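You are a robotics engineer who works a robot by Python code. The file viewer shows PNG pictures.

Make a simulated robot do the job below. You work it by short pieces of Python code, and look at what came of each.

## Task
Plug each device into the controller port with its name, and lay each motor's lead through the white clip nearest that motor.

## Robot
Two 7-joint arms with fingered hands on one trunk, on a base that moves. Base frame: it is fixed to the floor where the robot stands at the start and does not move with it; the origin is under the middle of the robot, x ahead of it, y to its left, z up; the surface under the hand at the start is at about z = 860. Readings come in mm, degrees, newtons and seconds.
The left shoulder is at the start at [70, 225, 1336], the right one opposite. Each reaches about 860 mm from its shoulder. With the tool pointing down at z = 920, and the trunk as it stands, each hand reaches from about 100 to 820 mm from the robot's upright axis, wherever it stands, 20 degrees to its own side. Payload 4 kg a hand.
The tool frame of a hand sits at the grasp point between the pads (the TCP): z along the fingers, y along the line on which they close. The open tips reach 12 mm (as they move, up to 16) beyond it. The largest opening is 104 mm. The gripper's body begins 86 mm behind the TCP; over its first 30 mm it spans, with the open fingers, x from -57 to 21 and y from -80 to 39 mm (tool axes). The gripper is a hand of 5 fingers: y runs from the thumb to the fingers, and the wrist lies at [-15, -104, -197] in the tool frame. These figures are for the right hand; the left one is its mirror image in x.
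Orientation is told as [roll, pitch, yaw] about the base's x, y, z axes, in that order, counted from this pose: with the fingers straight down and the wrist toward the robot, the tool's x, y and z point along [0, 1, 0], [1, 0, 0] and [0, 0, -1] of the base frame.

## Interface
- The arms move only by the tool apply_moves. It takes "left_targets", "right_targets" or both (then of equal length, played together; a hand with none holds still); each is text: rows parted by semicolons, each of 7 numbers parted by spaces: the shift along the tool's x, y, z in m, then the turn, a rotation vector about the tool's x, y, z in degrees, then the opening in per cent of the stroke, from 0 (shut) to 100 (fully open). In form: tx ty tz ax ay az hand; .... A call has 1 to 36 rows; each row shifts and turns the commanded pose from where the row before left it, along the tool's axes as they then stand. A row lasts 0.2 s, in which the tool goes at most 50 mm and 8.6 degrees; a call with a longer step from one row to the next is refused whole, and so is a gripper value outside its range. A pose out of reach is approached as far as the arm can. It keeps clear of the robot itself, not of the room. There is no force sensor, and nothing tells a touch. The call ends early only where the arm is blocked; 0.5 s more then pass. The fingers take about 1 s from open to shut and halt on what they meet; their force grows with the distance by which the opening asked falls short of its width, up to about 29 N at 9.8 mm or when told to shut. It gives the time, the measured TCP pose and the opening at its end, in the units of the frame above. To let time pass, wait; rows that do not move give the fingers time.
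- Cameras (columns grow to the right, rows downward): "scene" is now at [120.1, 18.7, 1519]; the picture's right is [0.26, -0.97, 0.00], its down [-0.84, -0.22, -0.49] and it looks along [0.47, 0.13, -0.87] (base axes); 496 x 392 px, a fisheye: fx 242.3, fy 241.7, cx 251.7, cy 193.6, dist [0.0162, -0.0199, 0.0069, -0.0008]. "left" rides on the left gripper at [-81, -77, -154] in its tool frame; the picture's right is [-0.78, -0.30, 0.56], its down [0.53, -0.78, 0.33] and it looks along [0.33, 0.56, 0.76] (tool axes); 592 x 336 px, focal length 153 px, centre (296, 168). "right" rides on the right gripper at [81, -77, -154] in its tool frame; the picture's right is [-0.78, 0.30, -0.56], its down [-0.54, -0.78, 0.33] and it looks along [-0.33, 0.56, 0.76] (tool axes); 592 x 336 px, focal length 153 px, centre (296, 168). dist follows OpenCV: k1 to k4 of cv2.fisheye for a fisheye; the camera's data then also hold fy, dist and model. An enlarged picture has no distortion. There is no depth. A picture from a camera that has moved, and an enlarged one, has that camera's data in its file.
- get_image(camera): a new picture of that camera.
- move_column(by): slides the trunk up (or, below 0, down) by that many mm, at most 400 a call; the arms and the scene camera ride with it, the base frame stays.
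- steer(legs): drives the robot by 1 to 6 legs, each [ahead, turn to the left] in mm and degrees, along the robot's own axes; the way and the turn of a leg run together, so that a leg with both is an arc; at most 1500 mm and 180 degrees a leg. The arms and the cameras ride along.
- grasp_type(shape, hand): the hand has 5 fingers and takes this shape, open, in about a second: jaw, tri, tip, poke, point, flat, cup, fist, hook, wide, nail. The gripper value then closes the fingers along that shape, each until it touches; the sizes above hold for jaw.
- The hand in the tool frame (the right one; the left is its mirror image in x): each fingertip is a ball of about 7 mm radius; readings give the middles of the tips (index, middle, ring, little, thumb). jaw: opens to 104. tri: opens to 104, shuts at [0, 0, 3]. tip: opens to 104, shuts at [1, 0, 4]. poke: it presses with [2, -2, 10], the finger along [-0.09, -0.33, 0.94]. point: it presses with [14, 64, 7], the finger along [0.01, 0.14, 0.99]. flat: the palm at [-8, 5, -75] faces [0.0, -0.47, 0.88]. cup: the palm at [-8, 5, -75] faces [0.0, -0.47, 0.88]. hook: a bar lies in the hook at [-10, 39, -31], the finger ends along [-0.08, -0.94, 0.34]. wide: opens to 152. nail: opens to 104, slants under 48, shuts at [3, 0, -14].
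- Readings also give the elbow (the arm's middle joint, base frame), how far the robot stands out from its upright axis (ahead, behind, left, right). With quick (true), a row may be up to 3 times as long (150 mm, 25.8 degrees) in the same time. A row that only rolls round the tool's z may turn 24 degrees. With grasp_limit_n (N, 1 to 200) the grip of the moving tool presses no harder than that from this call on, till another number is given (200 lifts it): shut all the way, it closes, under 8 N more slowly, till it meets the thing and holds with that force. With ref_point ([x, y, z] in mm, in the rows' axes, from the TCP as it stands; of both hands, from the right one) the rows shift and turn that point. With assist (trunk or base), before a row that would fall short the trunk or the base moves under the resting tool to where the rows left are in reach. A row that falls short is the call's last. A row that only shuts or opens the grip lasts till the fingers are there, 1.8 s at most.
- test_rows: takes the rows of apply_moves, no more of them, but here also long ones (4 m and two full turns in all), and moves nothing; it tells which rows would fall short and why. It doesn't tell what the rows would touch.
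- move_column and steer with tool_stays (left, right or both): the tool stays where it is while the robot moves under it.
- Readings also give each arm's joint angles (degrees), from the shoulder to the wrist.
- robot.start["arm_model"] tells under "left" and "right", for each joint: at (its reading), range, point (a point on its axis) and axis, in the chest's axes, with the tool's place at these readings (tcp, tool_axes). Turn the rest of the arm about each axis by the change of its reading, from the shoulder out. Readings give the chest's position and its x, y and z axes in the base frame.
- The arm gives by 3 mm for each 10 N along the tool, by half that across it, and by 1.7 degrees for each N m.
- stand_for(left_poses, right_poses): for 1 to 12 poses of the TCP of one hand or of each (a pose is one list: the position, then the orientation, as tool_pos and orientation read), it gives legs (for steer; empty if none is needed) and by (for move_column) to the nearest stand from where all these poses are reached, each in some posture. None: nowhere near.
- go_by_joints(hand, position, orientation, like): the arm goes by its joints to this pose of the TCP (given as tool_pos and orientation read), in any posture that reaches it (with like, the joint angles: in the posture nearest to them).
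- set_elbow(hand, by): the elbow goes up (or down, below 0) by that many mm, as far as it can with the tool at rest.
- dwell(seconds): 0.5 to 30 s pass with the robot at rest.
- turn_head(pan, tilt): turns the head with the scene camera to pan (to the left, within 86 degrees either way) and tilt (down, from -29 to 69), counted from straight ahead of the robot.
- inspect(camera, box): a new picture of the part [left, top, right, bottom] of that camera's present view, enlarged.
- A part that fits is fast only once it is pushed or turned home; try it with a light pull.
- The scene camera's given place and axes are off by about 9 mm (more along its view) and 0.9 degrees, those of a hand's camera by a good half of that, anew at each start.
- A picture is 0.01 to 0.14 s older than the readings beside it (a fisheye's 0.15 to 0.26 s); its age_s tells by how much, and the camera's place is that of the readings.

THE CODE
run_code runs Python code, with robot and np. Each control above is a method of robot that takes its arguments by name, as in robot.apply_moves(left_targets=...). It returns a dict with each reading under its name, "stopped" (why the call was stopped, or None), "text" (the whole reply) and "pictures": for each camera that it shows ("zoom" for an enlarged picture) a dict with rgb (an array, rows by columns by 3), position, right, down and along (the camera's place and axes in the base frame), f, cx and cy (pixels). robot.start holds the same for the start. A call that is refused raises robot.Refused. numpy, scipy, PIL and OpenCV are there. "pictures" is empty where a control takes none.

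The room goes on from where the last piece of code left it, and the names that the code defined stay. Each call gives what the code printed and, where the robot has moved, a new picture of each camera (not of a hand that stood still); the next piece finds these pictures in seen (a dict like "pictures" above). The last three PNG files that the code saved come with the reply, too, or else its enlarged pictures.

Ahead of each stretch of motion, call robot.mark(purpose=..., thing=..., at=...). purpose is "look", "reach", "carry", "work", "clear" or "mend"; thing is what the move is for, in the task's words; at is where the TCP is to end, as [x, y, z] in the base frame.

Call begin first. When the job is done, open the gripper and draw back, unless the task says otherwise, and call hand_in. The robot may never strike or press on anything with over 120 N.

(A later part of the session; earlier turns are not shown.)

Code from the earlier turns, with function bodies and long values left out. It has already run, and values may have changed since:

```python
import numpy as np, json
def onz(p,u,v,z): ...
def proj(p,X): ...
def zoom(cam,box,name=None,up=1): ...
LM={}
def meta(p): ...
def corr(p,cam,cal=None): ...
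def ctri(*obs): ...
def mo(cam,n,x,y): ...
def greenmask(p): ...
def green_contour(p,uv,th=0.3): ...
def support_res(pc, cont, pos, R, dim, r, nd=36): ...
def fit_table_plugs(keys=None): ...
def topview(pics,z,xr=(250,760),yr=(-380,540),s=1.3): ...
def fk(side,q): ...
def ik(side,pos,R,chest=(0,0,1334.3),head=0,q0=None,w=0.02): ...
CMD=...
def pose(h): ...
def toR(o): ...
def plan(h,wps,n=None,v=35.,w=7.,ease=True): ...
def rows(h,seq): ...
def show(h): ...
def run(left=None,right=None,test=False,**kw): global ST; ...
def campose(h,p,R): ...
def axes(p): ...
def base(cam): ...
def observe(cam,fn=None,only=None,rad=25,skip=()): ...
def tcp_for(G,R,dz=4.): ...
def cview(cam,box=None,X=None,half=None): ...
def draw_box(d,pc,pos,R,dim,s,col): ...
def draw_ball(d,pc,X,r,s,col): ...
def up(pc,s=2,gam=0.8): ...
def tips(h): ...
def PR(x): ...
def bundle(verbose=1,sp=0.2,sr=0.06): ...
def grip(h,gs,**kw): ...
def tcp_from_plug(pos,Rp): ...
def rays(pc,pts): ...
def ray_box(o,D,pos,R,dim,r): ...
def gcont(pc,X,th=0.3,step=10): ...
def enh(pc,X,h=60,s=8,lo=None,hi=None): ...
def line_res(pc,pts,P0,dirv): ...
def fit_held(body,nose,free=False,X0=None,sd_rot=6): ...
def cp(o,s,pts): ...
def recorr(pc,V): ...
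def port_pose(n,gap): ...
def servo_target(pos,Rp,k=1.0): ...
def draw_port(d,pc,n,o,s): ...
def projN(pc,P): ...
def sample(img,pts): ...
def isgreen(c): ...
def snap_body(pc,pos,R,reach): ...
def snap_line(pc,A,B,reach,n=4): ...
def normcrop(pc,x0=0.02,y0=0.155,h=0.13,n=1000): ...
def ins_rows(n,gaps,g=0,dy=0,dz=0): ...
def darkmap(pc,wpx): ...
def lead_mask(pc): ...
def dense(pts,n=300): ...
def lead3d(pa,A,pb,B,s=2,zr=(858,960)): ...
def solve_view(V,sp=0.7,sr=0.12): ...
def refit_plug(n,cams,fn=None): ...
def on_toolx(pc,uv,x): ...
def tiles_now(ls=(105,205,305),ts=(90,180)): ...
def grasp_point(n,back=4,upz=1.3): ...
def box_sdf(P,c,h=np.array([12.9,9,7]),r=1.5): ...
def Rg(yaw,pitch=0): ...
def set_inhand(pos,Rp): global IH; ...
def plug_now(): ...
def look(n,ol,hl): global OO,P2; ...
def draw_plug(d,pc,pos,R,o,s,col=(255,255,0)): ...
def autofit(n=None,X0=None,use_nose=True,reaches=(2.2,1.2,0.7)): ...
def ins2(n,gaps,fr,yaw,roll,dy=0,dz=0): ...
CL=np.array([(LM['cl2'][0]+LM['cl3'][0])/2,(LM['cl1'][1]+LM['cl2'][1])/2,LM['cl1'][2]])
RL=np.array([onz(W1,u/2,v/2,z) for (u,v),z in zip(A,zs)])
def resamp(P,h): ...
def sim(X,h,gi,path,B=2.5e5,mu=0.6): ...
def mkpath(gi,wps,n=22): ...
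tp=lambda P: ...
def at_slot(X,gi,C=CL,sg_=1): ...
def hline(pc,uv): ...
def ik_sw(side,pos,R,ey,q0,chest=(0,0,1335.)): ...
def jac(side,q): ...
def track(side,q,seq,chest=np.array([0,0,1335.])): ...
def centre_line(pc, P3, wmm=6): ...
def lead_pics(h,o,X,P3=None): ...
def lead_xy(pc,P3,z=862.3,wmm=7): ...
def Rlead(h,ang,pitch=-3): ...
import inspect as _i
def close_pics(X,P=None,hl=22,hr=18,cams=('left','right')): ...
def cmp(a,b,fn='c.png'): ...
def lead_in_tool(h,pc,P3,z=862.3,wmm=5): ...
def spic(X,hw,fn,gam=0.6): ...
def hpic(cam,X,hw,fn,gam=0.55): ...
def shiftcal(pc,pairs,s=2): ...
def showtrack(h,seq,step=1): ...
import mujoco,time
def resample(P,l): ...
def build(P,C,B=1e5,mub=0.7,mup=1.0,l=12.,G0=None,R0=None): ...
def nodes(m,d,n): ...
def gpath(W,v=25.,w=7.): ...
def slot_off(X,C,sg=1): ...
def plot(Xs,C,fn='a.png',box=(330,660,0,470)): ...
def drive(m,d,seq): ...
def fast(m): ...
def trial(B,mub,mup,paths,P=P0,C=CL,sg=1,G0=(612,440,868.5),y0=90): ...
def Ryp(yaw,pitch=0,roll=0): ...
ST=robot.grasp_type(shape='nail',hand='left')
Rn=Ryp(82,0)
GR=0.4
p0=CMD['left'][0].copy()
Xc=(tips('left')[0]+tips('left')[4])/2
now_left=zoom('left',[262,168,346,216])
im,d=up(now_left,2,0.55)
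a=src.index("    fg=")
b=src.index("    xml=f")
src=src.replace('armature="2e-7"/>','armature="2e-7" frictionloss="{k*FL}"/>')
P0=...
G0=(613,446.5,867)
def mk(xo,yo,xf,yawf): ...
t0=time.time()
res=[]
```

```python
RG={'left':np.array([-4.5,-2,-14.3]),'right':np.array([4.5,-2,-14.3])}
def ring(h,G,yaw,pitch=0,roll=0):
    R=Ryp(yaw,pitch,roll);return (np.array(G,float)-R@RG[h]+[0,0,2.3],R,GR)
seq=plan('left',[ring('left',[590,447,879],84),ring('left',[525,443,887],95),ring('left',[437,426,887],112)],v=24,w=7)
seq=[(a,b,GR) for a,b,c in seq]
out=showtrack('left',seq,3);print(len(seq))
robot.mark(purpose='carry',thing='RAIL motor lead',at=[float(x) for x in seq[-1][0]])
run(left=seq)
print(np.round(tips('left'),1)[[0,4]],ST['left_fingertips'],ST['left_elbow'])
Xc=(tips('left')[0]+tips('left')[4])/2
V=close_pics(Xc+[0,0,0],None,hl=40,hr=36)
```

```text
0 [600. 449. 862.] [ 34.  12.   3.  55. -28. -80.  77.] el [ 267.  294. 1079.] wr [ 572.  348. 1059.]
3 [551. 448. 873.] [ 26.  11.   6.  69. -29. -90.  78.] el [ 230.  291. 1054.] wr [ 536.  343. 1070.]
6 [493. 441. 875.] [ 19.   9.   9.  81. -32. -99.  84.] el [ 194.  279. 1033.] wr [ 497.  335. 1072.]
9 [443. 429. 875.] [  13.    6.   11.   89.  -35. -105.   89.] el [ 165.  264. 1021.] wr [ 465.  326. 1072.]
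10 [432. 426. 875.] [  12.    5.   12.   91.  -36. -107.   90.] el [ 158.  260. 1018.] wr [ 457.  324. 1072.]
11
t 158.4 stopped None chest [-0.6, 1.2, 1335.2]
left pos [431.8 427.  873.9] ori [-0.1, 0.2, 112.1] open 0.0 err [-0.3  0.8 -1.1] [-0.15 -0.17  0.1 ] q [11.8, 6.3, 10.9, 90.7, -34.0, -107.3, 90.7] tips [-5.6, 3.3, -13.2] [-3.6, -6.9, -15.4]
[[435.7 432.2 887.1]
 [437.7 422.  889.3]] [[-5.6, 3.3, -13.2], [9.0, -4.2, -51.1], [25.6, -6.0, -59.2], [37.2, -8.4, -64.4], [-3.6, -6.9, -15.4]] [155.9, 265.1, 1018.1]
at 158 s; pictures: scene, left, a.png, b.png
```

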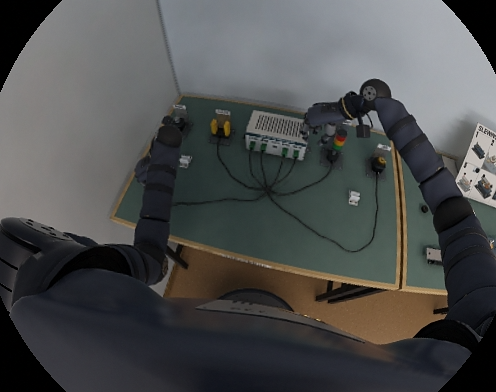

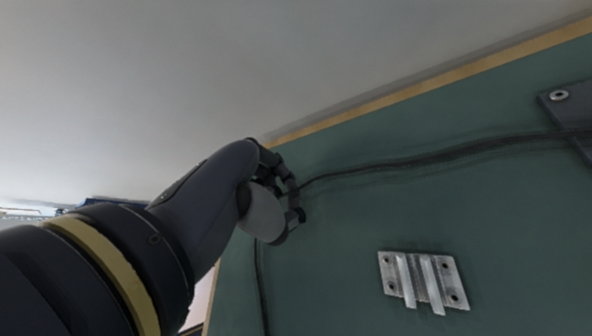

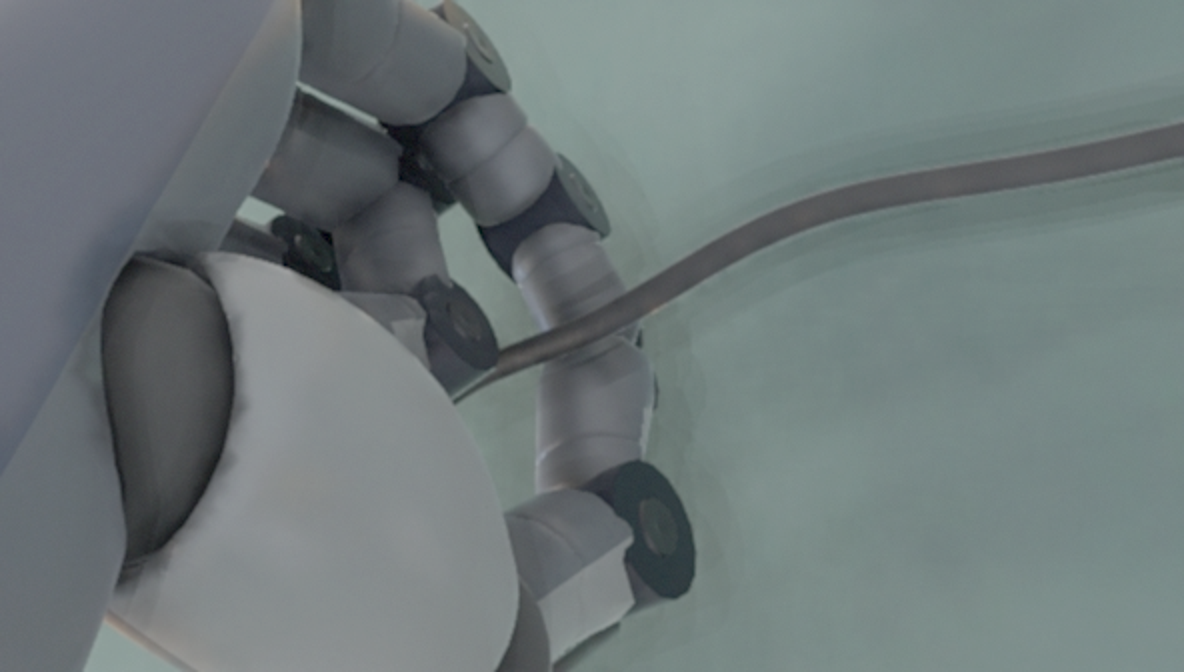

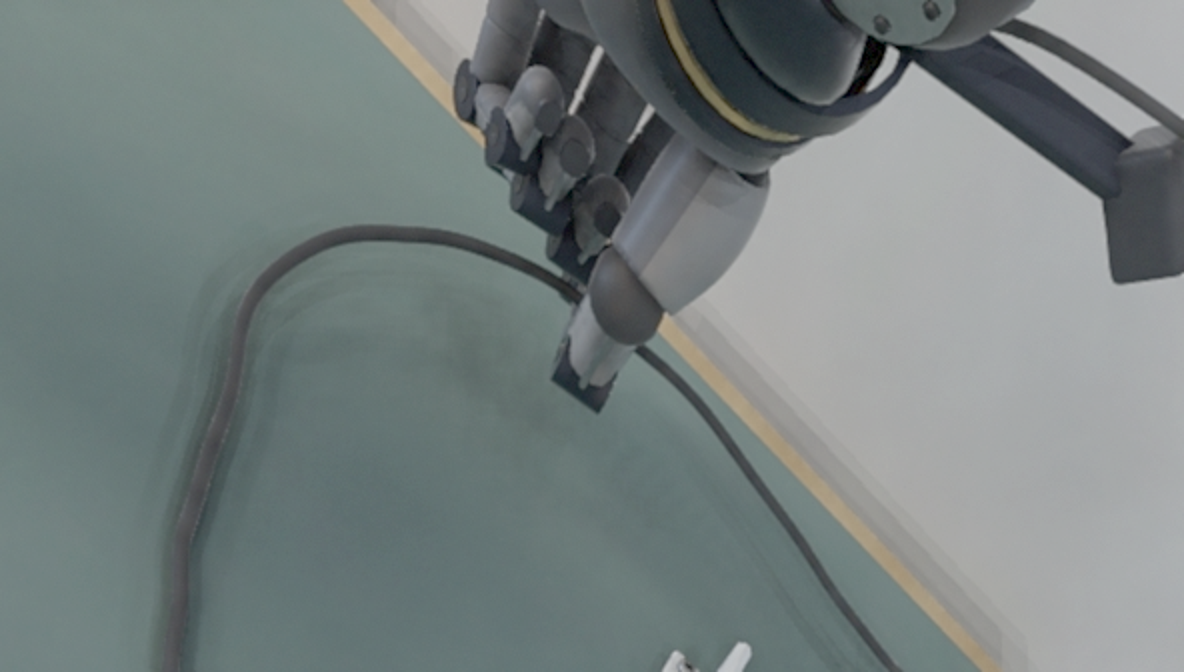

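```python
import inspect as _i
print(CMD, RG, GR)
from PIL import Image
for c in ('left','right','scene'):
    r=robot.get_image(camera=c)
    Image.fromarray(r['pictures'][c]['rgb']).resize((r['pictures'][c]['rgb'].shape[1]*2,r['pictures'][c]['rgb'].shape[0]*2),Image.LANCZOS).save(c+'.png')
print(r['text'])
```

```text
{'left': [array([432.07845947, 426.16863804, 875.        ]), array([[-0.92718385, -0.37460659,  0.        ],
       [-0.37460659,  0.92718385,  0.        ],
       [-0.        ,  0.        , -1.        ]]), 0.4], 'right': [array([ 582.6,  -37.3, 1021.2]), array([[-0.99628034,  0.06453142,  0.05710671],
       [ 0.06412453,  0.99790194, -0.00893113],
       [-0.05756324, -0.00523596, -0.99832813]]), np.float64(19.0)]} {'left': array([ -4.5,  -2. , -14.3]), 'right': array([  4.5,  -2. , -14.3])} 0.4
taken
at 158 s; pictures: left.png, right.png, scene.png
```

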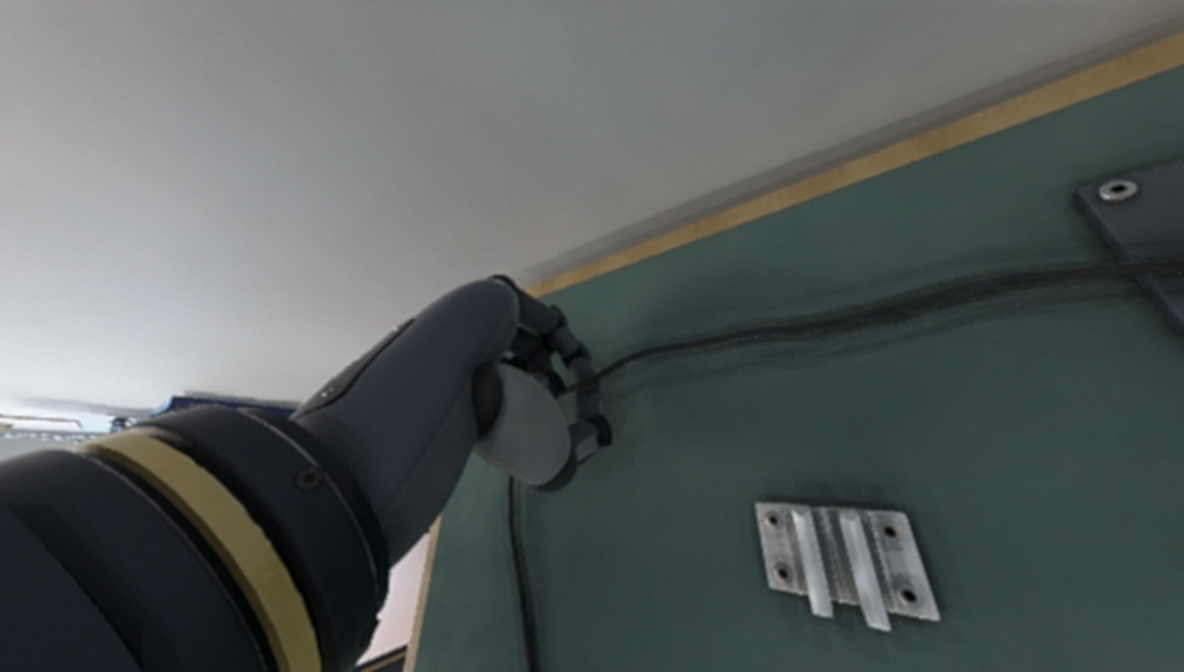

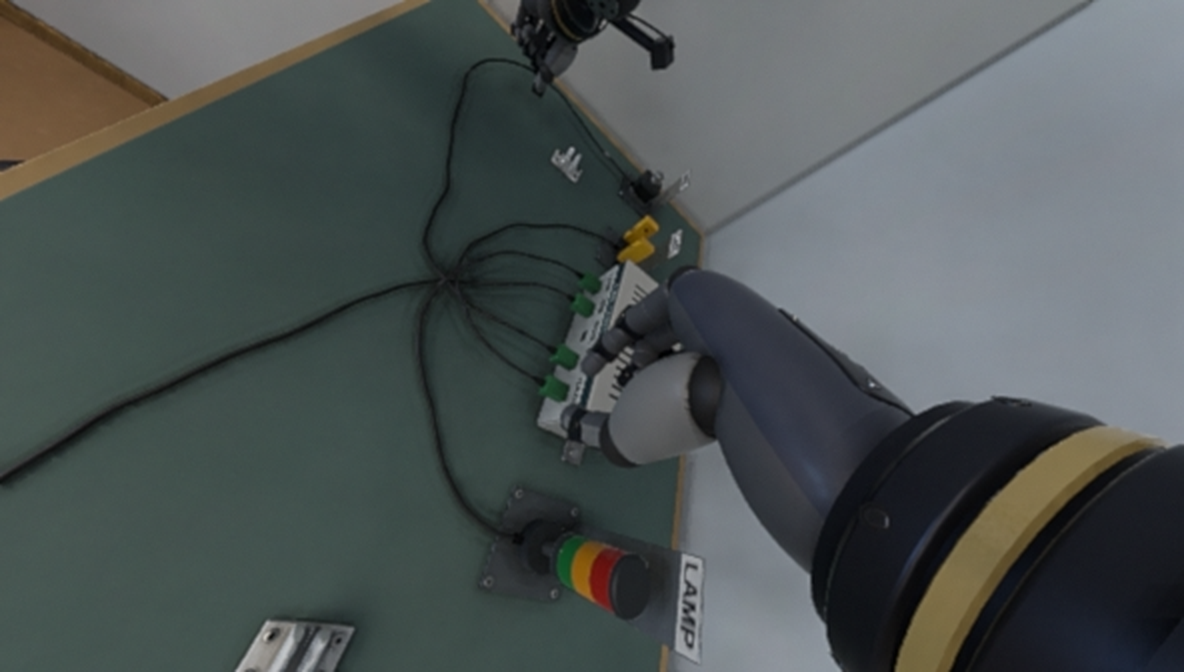

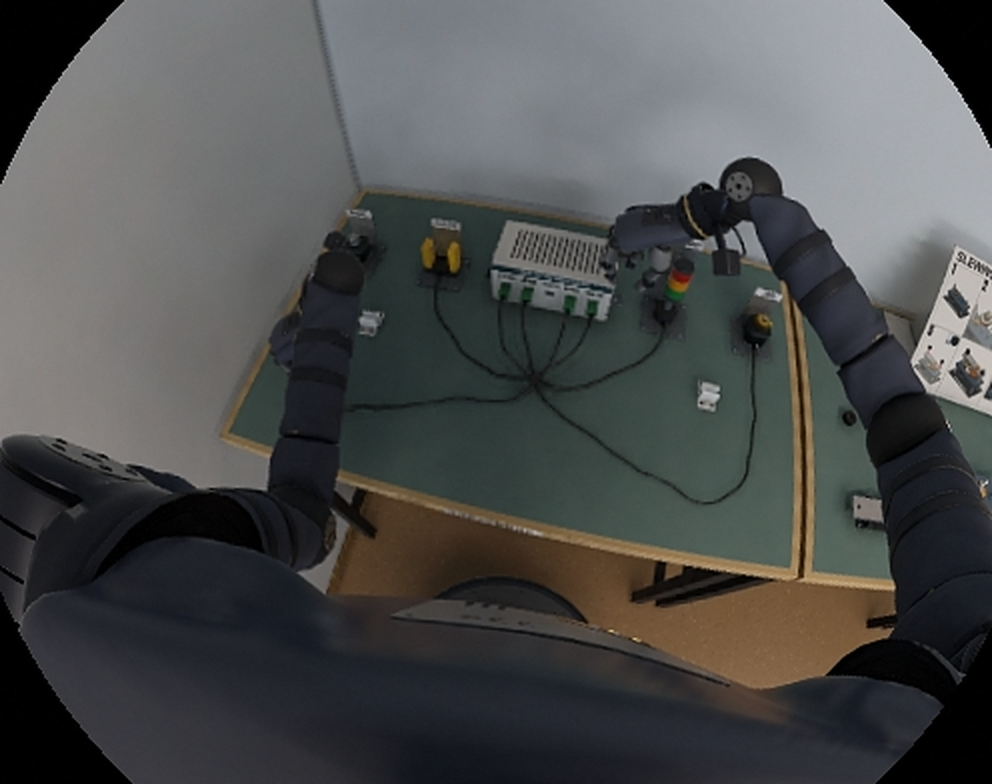

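```python
for pit in (0,):
    wps=[ring('left',(470,365,900),138),ring('left',(530,325,900),155)]
    seqL=plan('left',wps,v=14,w=4)
    seqL=[(a,b,GR) for a,b,c in seqL]
    print(len(seqL)); showtrack('left',seqL,3)
    run(left=seqL,test=True)
```

```text
16
0 [433. 421. 877.] [  13.    6.   11.   90.  -35. -109.   92.] el [ 162.  261. 1019.] wr [ 462.  319. 1074.]
3 [440. 400. 882.] [  17.    3.   11.   87.  -39. -113.   98.] el [ 183.  244. 1025.] wr [ 483.  304. 1079.]
6 [455. 376. 887.] [  22.   -1.   12.   81.  -42. -118.  107.] el [ 213.  225. 1037.] wr [ 514.  289. 1084.]
9 [475. 354. 888.] [  29.   -4.   15.   72.  -43. -120.  117.] el [ 246.  209. 1056.] wr [ 547.  277. 1085.]
12 [502. 335. 888.] [  36.   -5.   18.   60.  -43. -119.  127.] el [ 281.  202. 1081.] wr [ 584.  268. 1085.]
15 [526. 322. 888.] [  44.   -5.   22.   48.  -43. -118.  137.] el [ 311.  204. 1110.] wr [ 615.  264. 1085.]
every row is in reach
left fingertips at the last pose, as now bent (base frame): [[525.0, 327.0, 900.0], [526.0, 313.0, 937.0], [521.0, 296.0, 945.0], [518.0, 285.0, 951.0], [534.0, 321.0, 901.0]]
at 158 s; pictures: scene
```

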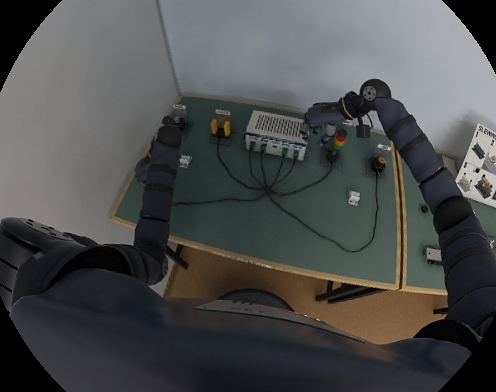

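```python
wps=[ring('left',(470,365,900),138,5),ring('left',(530,325,900),155,7)]
seqL=[(a,b,GR) for a,b,c in plan('left',wps,v=14,w=4)]
showtrack('left',seqL,5)
robot.mark(purpose="carry",thing="RAIL motor's lead to the left white clip",at=[float(x) for x in seqL[-1][0]])
run(left=seqL,grasp_limit_n=2)
V=close_pics(np.array([533,357,880.]),hl=45,hr=22)
```

```text
0 [433. 421. 877.] [  13.    6.   11.   90.  -35. -109.   92.] el [ 161.  261. 1019.] wr [ 461.  320. 1074.]
5 [450. 384. 886.] [  19.    0.   13.   85.  -39. -115.  103.] el [ 198.  230. 1031.] wr [ 495.  301. 1088.]
10 [484. 346. 888.] [  29.   -5.   18.   74.  -41. -118.  119.] el [ 246.  203. 1056.] wr [ 544.  284. 1095.]
15 [528. 321. 888.] [  39.   -6.   23.   59.  -40. -116.  134.] el [ 293.  196. 1093.] wr [ 594.  274. 1096.]
t 162.2 stopped None chest [0.4, -0.2, 1337.8]
left pos [528.4 320.  886.2] ori [0.1, 6.6, 154.9] open 0.0 err [ 0.5 -1.  -1.7] [ 0.08  0.4  -0.11] q [40.2, -7.7, 25.9, 57.7, -43.8, -114.6, 132.6] tips [-5.6, 3.3, -13.2] [-3.6, -6.9, -15.4]
at 162 s; pictures: scene, left, a.png, b.png
```

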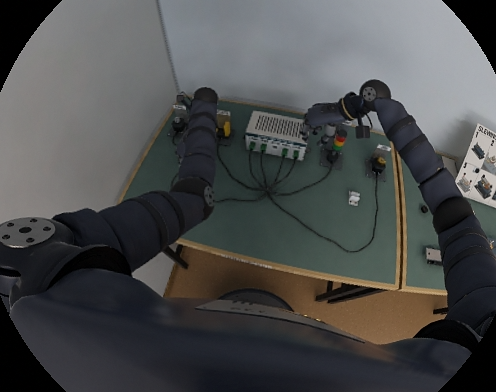

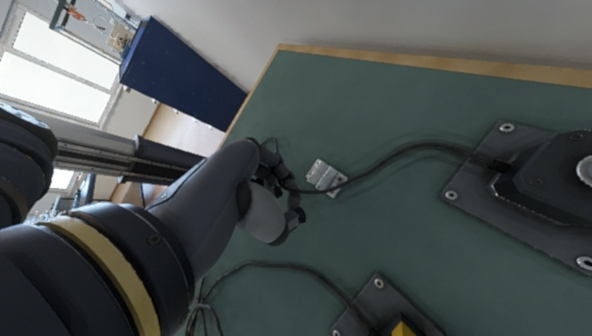

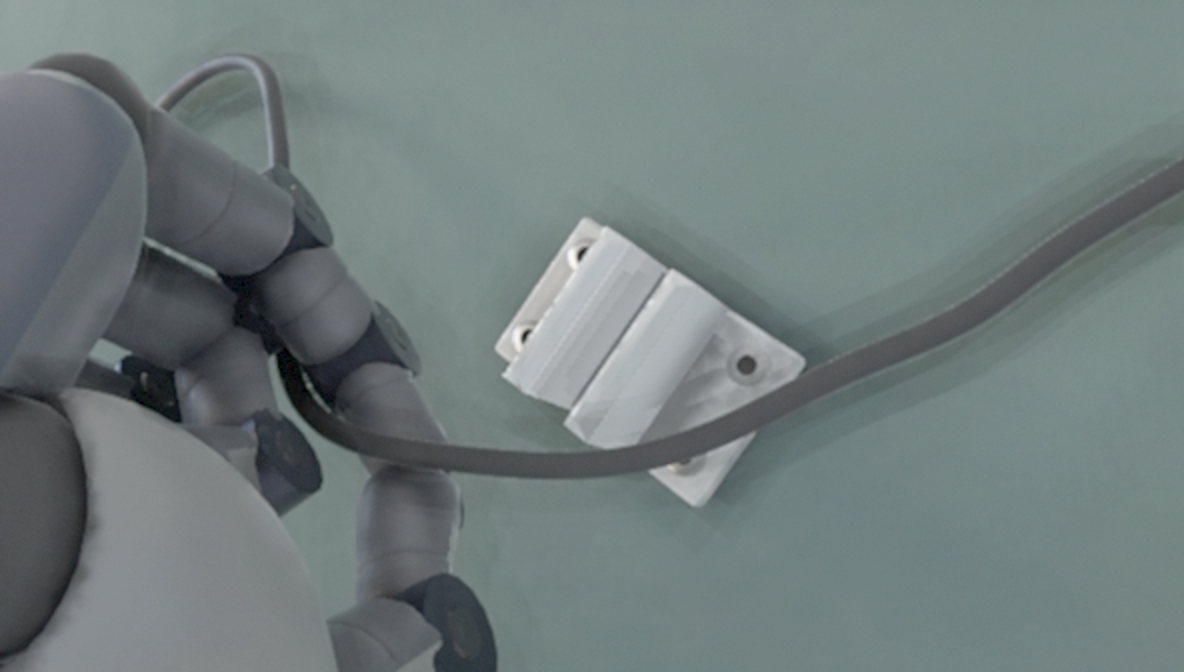

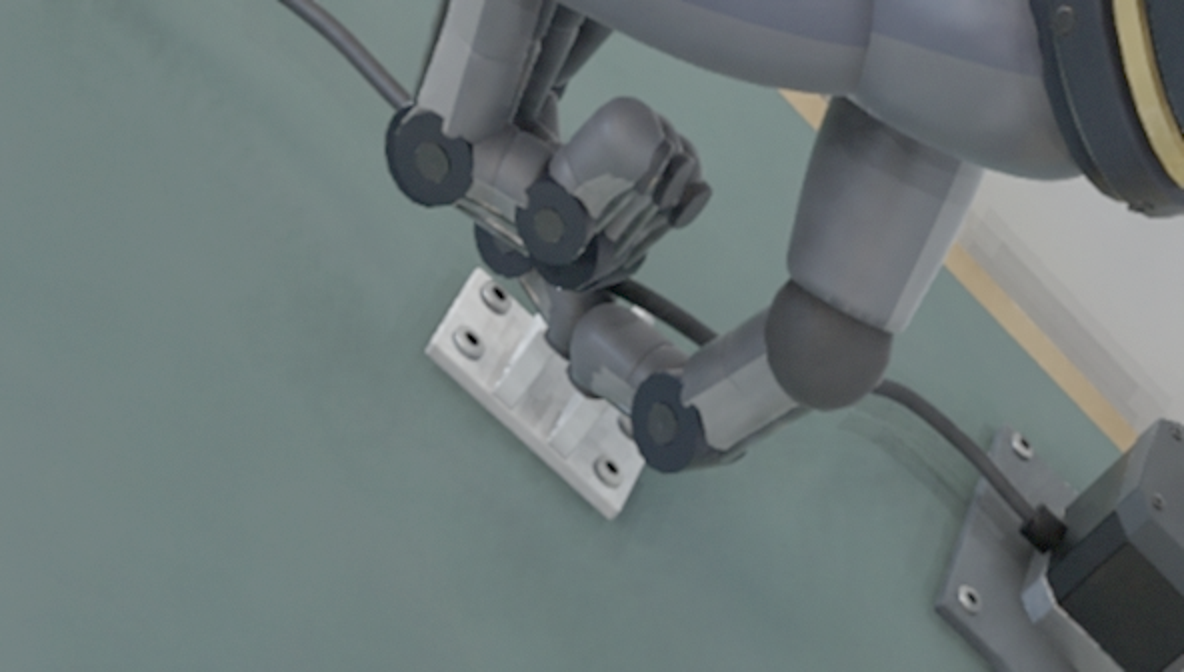

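```python
V=close_pics(np.array([545,350,890.]),hl=80,hr=55)
pcs=spic(np.array([480,330,880.]),70,'c.png')
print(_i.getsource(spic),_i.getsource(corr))
```

```text
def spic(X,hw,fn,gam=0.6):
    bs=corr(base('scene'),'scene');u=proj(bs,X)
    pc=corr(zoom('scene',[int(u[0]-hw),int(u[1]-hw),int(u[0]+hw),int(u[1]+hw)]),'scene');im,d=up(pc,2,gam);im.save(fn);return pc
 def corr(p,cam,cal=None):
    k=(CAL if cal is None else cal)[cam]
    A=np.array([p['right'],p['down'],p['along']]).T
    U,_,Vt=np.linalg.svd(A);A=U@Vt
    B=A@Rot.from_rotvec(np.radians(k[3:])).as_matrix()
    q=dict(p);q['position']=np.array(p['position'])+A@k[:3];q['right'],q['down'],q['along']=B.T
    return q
at 162 s; pictures: a.png, b.png, c.png
```

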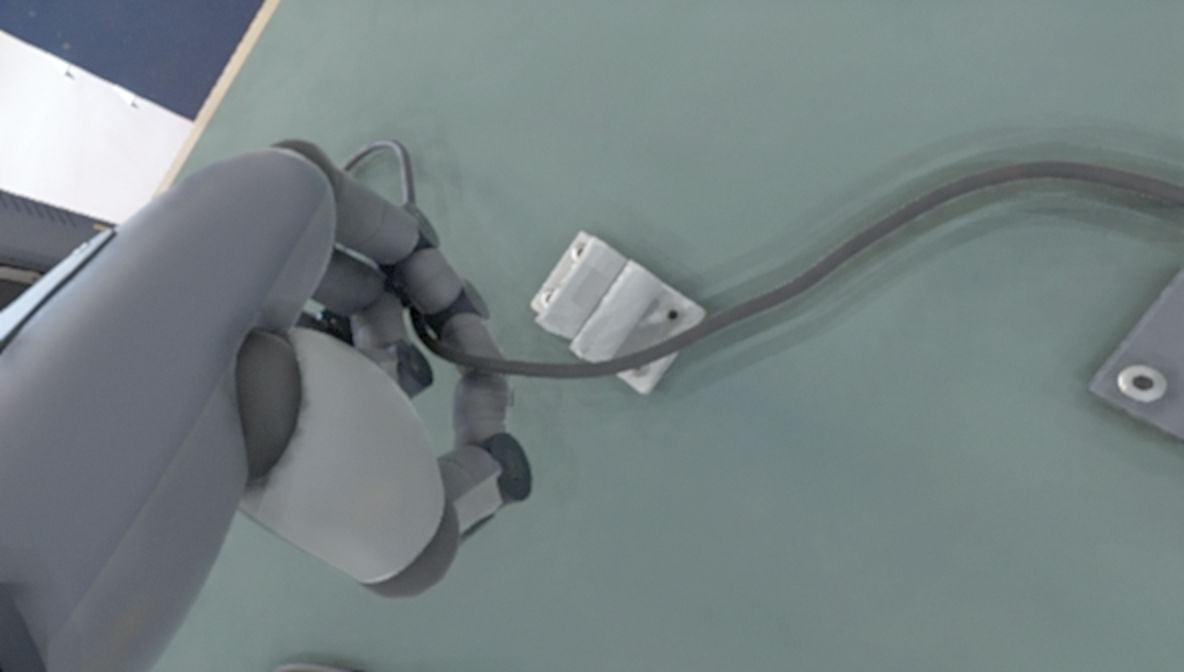

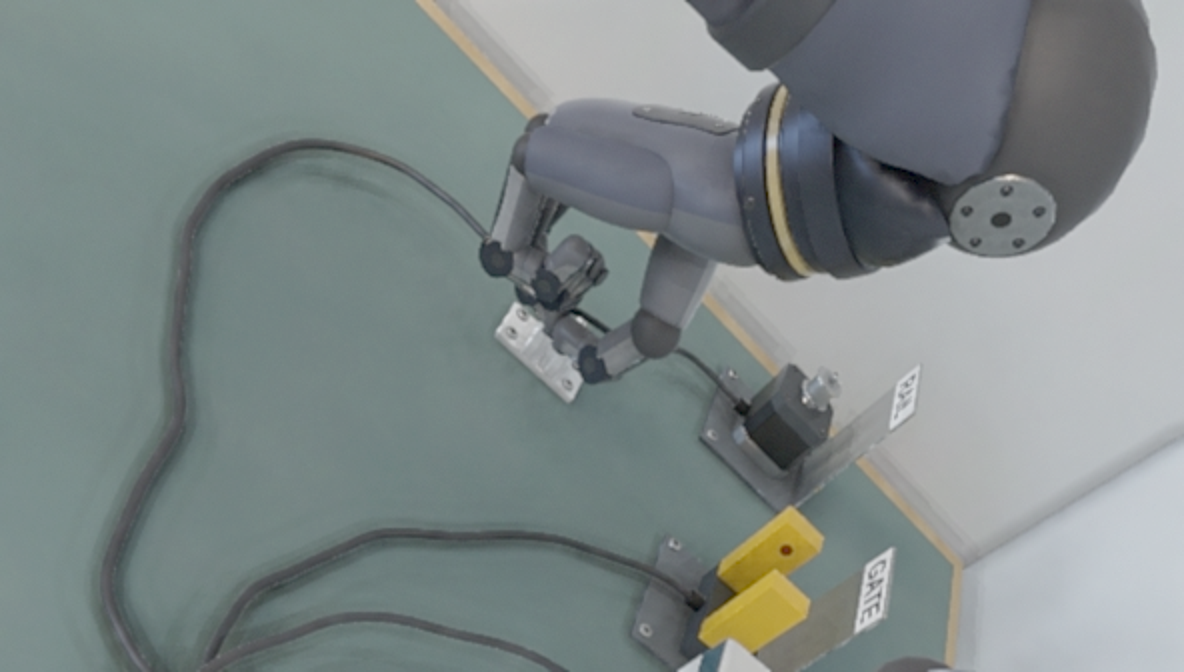

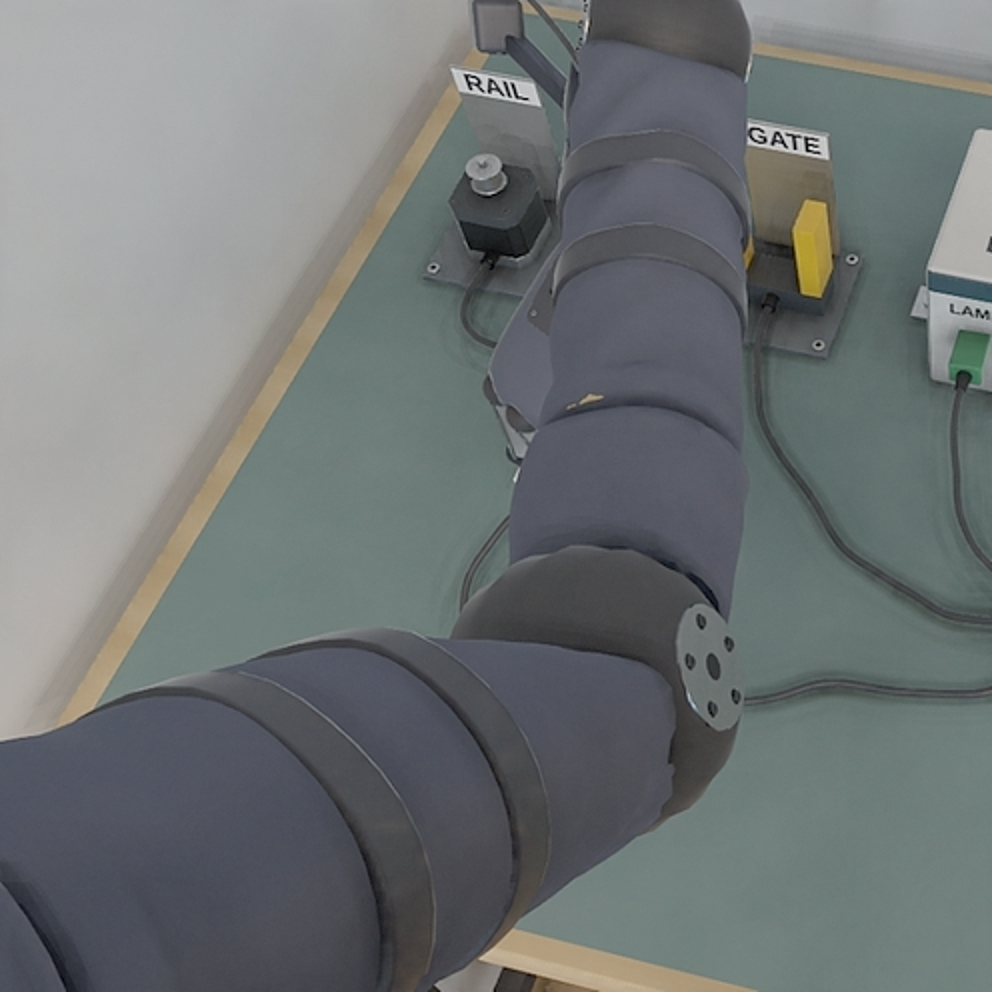

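```python
pl,pr=V['left'],V['right']
print({k:np.round(v,1) for k,v in LM.items()})
im,d=up(pl,2,0.55)
for k,v in LM.items():
    u=proj(pl,v)*2; d.ellipse([u[0]-3,u[1]-3,u[0]+3,u[1]+3],outline=(255,0,0)); d.text((u[0]+5,u[1]),k,fill=(255,0,0))
im.save('a.png')
im,d=up(pr,2,0.55)
for k,v in LM.items():
    u=proj(pr,v)*2; d.ellipse([u[0]-3,u[1]-3,u[0]+3,u[1]+3],outline=(255,0,0)); d.text((u[0]+5,u[1]),k,fill=(255,0,0))
im.save('b.png')
A=[(1184,195),(1120,178),(1060,170),(1000,176),(940,198),(880,232),(820,272),(780,298),(720,322),(660,349),(600,368),(560,371),(500,367),(460,358),(430,342),(415,320)]
B=[(738,400),(715,376),(690,356),(675,349),(640,341),(610,331),(580,315),(560,305)]
print(lead3d(pl,A,pr,B).round(1))
B2=[(485,238),(450,203),(400,168),(350,150),(310,145),(270,155),(225,182),(195,222),(183,270),(180,340),(180,420),(150,480),(115,550),(110,600),(140,660)]
print(np.array([onz(pr,b[0]/2,b[1]/2,862.3) for b in B2]).round(0))
```

```text
{'LAMP': array([633.2, 144.3, 905.1]), 'JIB': array([633.2, 108.3, 905.1]), 'AUX': array([633.3,  72.3, 905.1]), 'RAIL': array([633.4,  36.3, 905.1]), 'GATE': array([633.5,   0.3, 905.1]), 'r1': array([638.6, 476. , 866.3]), 'r2': array([638.8, 408.2, 866.3]), 'r3': array([706.5, 408.1, 866.3]), 'g1': array([639. , 306.2, 866.2]), 'g2': array([639.2, 238.3, 866.2]), 'g3': array([707.1, 238.4, 866.2]), 'l1': array([640. , -93.8, 866.2]), 'l2': array([ 640.1, -161.7,  866.3]), 'l3': array([ 707.9, -161.6,  866.3]), 'l4': array([707.9, -93.6, 866.3]), 'j1': array([ 640.4, -263.8,  866.2]), 'j2': array([ 640.4, -331.8,  866.2]), 'j3': array([ 708.2, -263.6,  866.2]), 'cl1': array([515.2, 366.1, 866.1]), 'cl2': array([515.2, 348. , 866. ]), 'cl3': array([550.9, 348.1, 866.1]), 'cr1': array([ 516.3, -204. ,  866.1]), 'cr2': array([ 516.4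, -222. ,  866.1])}
[[624.  445.3 871.    0.1]
 [613.7 444.2 871.    0.1]
 [604.2 441.3 871.2   0.1]
 [595.7 434.7 872.8   0.1]
 [589.1 423.5 877.    0.1]
 [584.3 409.1 883.5   0. ]
 [580.6 393.4 891.5   0. ]
 [578.2 383.4 896.8   0.1]
 [571.5 371.7 899.8   0.1]
 [565.4 359.1 904.    0.1]
 [557.4 347.4 906.8   0.1]
 [549.7 340.8 907.    0.1]
 [535.8 331.7 907.5   0.1]
 [524.2 326.1 907.2   0.2]
 [515.5 324.6 910.5   7.4]
 [509.6 327.2 913.8  16.7]]
[[477. 395. 862.]
 [455. 396. 862.]
 [429. 387. 862.]
 [409. 369. 862.]
 [397. 351. 862.]
 [390. 325. 862.]
 [386. 290. 862.]
 [389. 259. 862.]
 [398. 233. 862.]
 [413. 201. 862.]
 [430. 169. 862.]
 [435. 137. 862.]
 [441. 104. 862.]
 [449.  86. 862.]
 [466.  72. 862.]]
at 162 s; pictures: a.png, b.png
```

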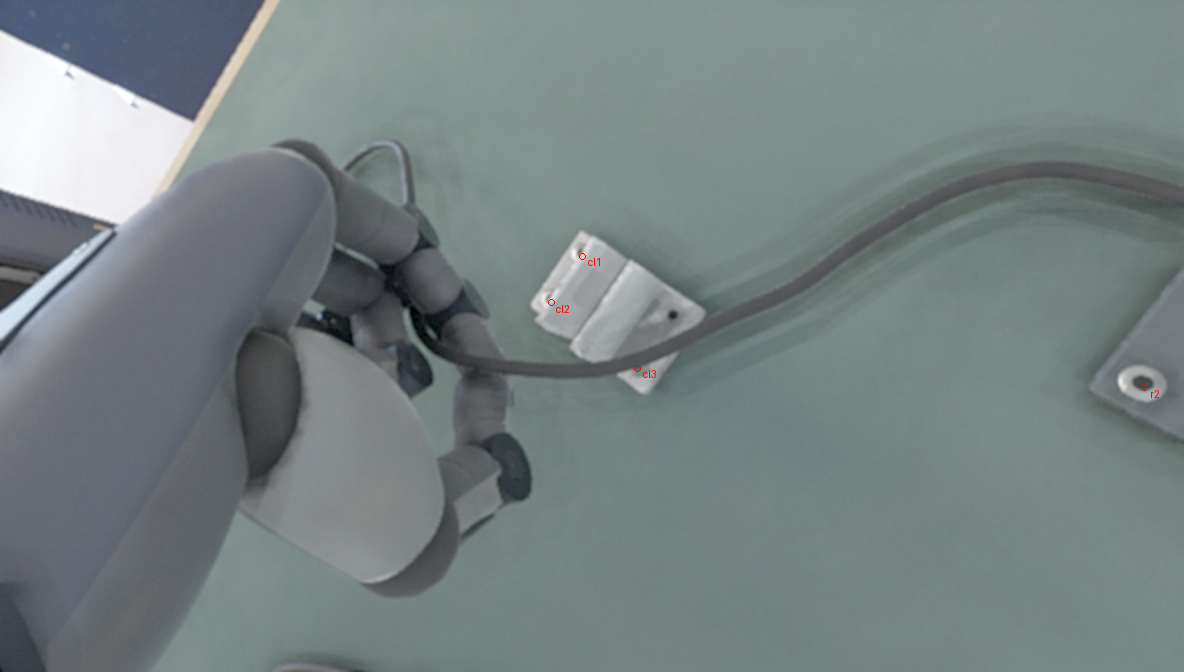

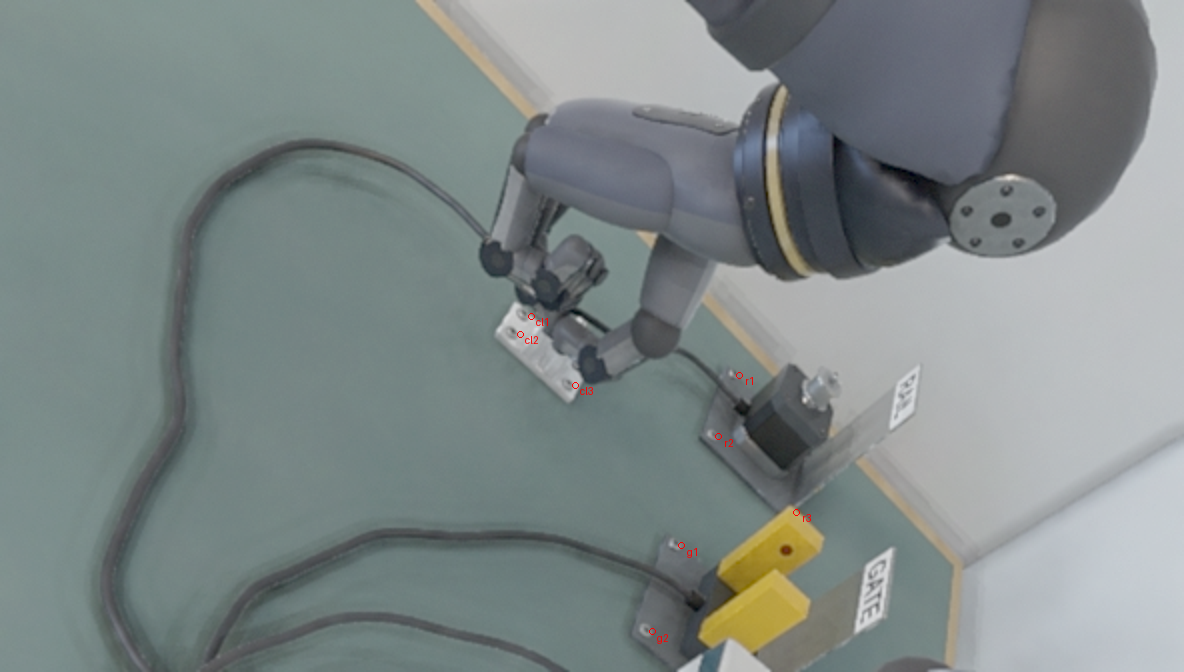

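```python
print([j['range'] for j in robot.start['arm_model']['left']['joints']] if 'joints' in robot.start['arm_model']['left'] else robot.start['arm_model']['left'])
wps=[ring('left',(511,335,897),142,6),ring('left',(497,342,886),128,4)]
seqL=[(a,b,GR) for a,b,c in plan('left',wps,v=10,w=5)]
showtrack('left',seqL,3)
robot.mark(purpose="carry",thing="RAIL motor's lead onto the left white clip",at=[float(x) for x in seqL[-1][0]])
run(left=seqL,grasp_limit_n=2)
V=close_pics(np.array([533,357,880.]),hl=60,hr=30)
```

```text
{'at': [19.54, 52.39, 4.04, 121.11, 51.09, -95.19, 21.98], 'range': [[-66.0, 170.0], [-23.0, 147.0], [-147.0, 147.0], [2.0, 144.0], [-164.0, 164.0], [-115.0, 115.0], [-172.0, 172.0]], 'point': [[69.8, 154.8, 0.1], [69.8, 224.8, 0.1], [90.0, 303.3, -56.8], [155.6, 487.2, -181.9], [236.4, 464.2, -125.5], [380.4, 385.7, 6.9], [413.5, 385.7, -37.0]], 'axis': [[0.0, -1.0, -0.0001], [0.9423, 0.0, 0.3347], [-0.2042, -0.7923, 0.5749], [0.3309, -0.6086, -0.7212], [-0.6832, 0.3727, -0.6279], [-0.2987, -0.9274, -0.2253], [-0.6018, -0.0002, 0.7986]], 'slides': [False, False, False, False, False, False, False], 'tcp': [484.9, 370.7, -190.3], 'tool_axes': [[-0.0001, 1.0, 0.0001], [1.0, 0.0001, 0.0], [0.0, 0.0001, -1.0]]}
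0 [524. 323. 888.] [  39.   -8.   25.   61.  -44. -115.  129.] el [ 289.  188. 1090.] wr [ 588.  273. 1096.]
3 [507. 332. 885.] [  33.   -7.   20.   68.  -44. -114.  118.] el [ 263.  190. 1069.] wr [ 563.  268. 1092.]
6 [495. 339. 876.] [  28.   -6.   16.   73.  -44. -112.  109.] el [ 239.  194. 1053.] wr [ 541.  261. 1081.]
7 [493. 340. 874.] [  27.   -6.   15.   74.  -44. -111.  107.] el [ 234.  195. 1050.] wr [ 537.  259. 1078.]
t 164.2 stopped None chest [1.8, -0.6, 1336.4]
left pos [492.6 338.3 871.7] ori [0.1, 3.9, 127.9] open 0.0 err [-0.2 -1.7 -2.2] [ 0.02  0.14 -0.11] q [25.5, -2.0, 9.1, 74.1, -36.9, -113.6, 110.6] tips [-5.6, 3.3, -13.2] [-3.6, -6.9, -15.4]
at 164 s; pictures: scene, left, a.png, b.png
```

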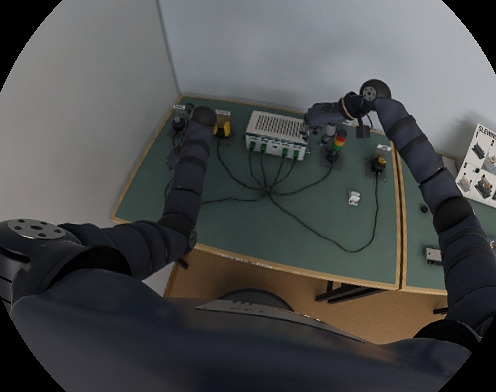

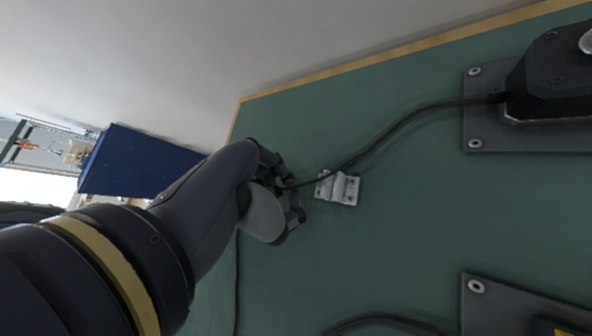

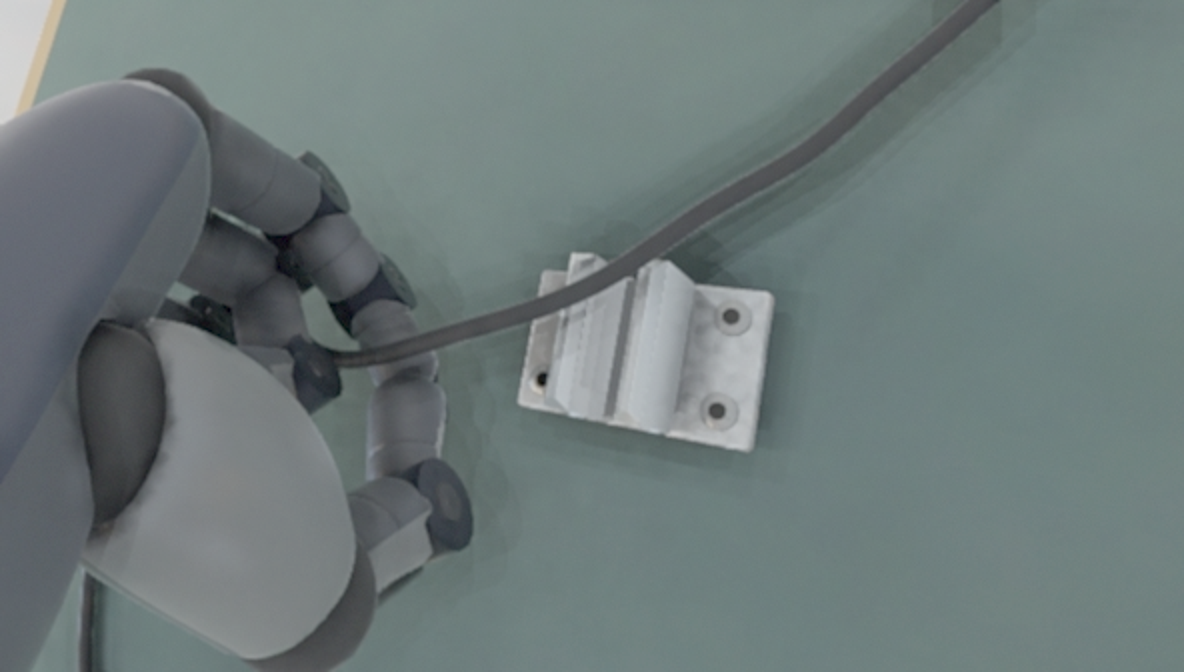

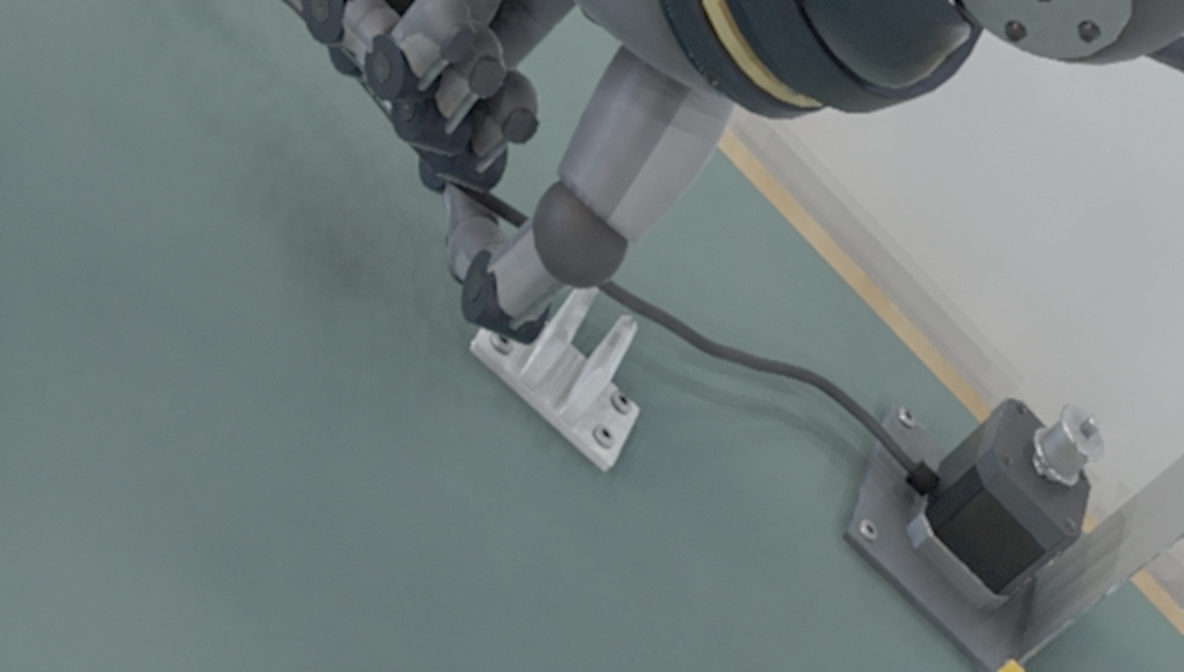

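```python
LM['cl4']=np.array([550.9,366.1,866.1])
pl=shiftcal(V['left'],[('cl4',(732,317)),('cl3',(717,411)),('cl2',(541,380))])
pr=shiftcal(V['right'],[('cl4',(622,402)),('cl3',(604,436)),('cl2',(503,343)),('r1',(906,416)),('r2',(868,529))])
A=[(980,3),(900,74),(820,141),(760,179),(700,215),(640,256),(600,281),(560,299),(500,319),(440,337),(400,350),(350,358)]
B=[(915,472),(880,432),(850,403),(820,382),(790,371),(750,361),(715,349),(680,329),(640,306),(605,286),(560,248),(525,222),(490,202),(460,186)]
L3=lead3d(pl,A,pr,B);print(L3.round(1))
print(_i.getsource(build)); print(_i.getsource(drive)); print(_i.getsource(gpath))
```

```text
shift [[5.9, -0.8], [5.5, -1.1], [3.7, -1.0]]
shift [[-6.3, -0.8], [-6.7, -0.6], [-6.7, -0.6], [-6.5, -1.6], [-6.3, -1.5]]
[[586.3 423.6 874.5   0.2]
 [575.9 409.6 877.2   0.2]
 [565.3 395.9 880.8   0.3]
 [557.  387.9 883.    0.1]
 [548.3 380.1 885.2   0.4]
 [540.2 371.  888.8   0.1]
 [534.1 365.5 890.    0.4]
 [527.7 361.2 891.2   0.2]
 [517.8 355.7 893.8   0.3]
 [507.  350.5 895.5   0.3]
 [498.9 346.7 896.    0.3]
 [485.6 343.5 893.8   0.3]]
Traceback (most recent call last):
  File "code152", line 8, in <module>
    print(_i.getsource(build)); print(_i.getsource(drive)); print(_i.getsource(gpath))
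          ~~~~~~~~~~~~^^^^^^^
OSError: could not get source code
at 164 s; pictures: none, as the robot has not moved
```

```python
wps=[ring('left',(500,334.5,885),124,3),ring('left',(500.5,333.5,874),121,2)]
seqL=[(a,b,GR) for a,b,c in plan('left',wps,n=6)]
robot.mark(purpose="carry",thing="RAIL motor's lead onto the left white clip",at=[float(x) for x in seqL[-1][0]])
run(left=seqL,grasp_limit_n=2)
p,Rr,_=CMD['left']
robot.mark(purpose="clear",thing="RAIL motor's lead",at=[float(x) for x in p])
run(left=[(p,Rr,18.)],grasp_limit_n=20)
V=close_pics(np.array([525,350,880.]),hl=60,hr=30)
```

```text
t 165.8 stopped None chest [2.0, -0.5, 1336.4]
left pos [495.4 331.6 859.5] ori [0.1, 2.2, 121.0] open 0.0 err [-0.5 -0.9 -2.4] [-0.22 -0.02 -0.  ] q [24.2, -2.0, 5.9, 73.1, -37.4, -110.5, 107.8] tips [-5.6, 3.3, -13.2] [-3.6, -6.9, -15.4]
t 166.8 stopped None chest [2.0, -0.5, 1336.4]
left pos [495.3 331.6 859.6] ori [0.2, 2.1, 120.9] open 17.5 err [-0.6 -0.9 -2.3] [-0.19  0.12 -0.11] q [24.2, -2.0, 5.9, 73.1, -37.4, -110.5, 107.8] tips [-2.9, 15.6, -13.2] [-2.6, -16.9, -15.4]
at 167 s; pictures: scene, left, a.png, b.png
```

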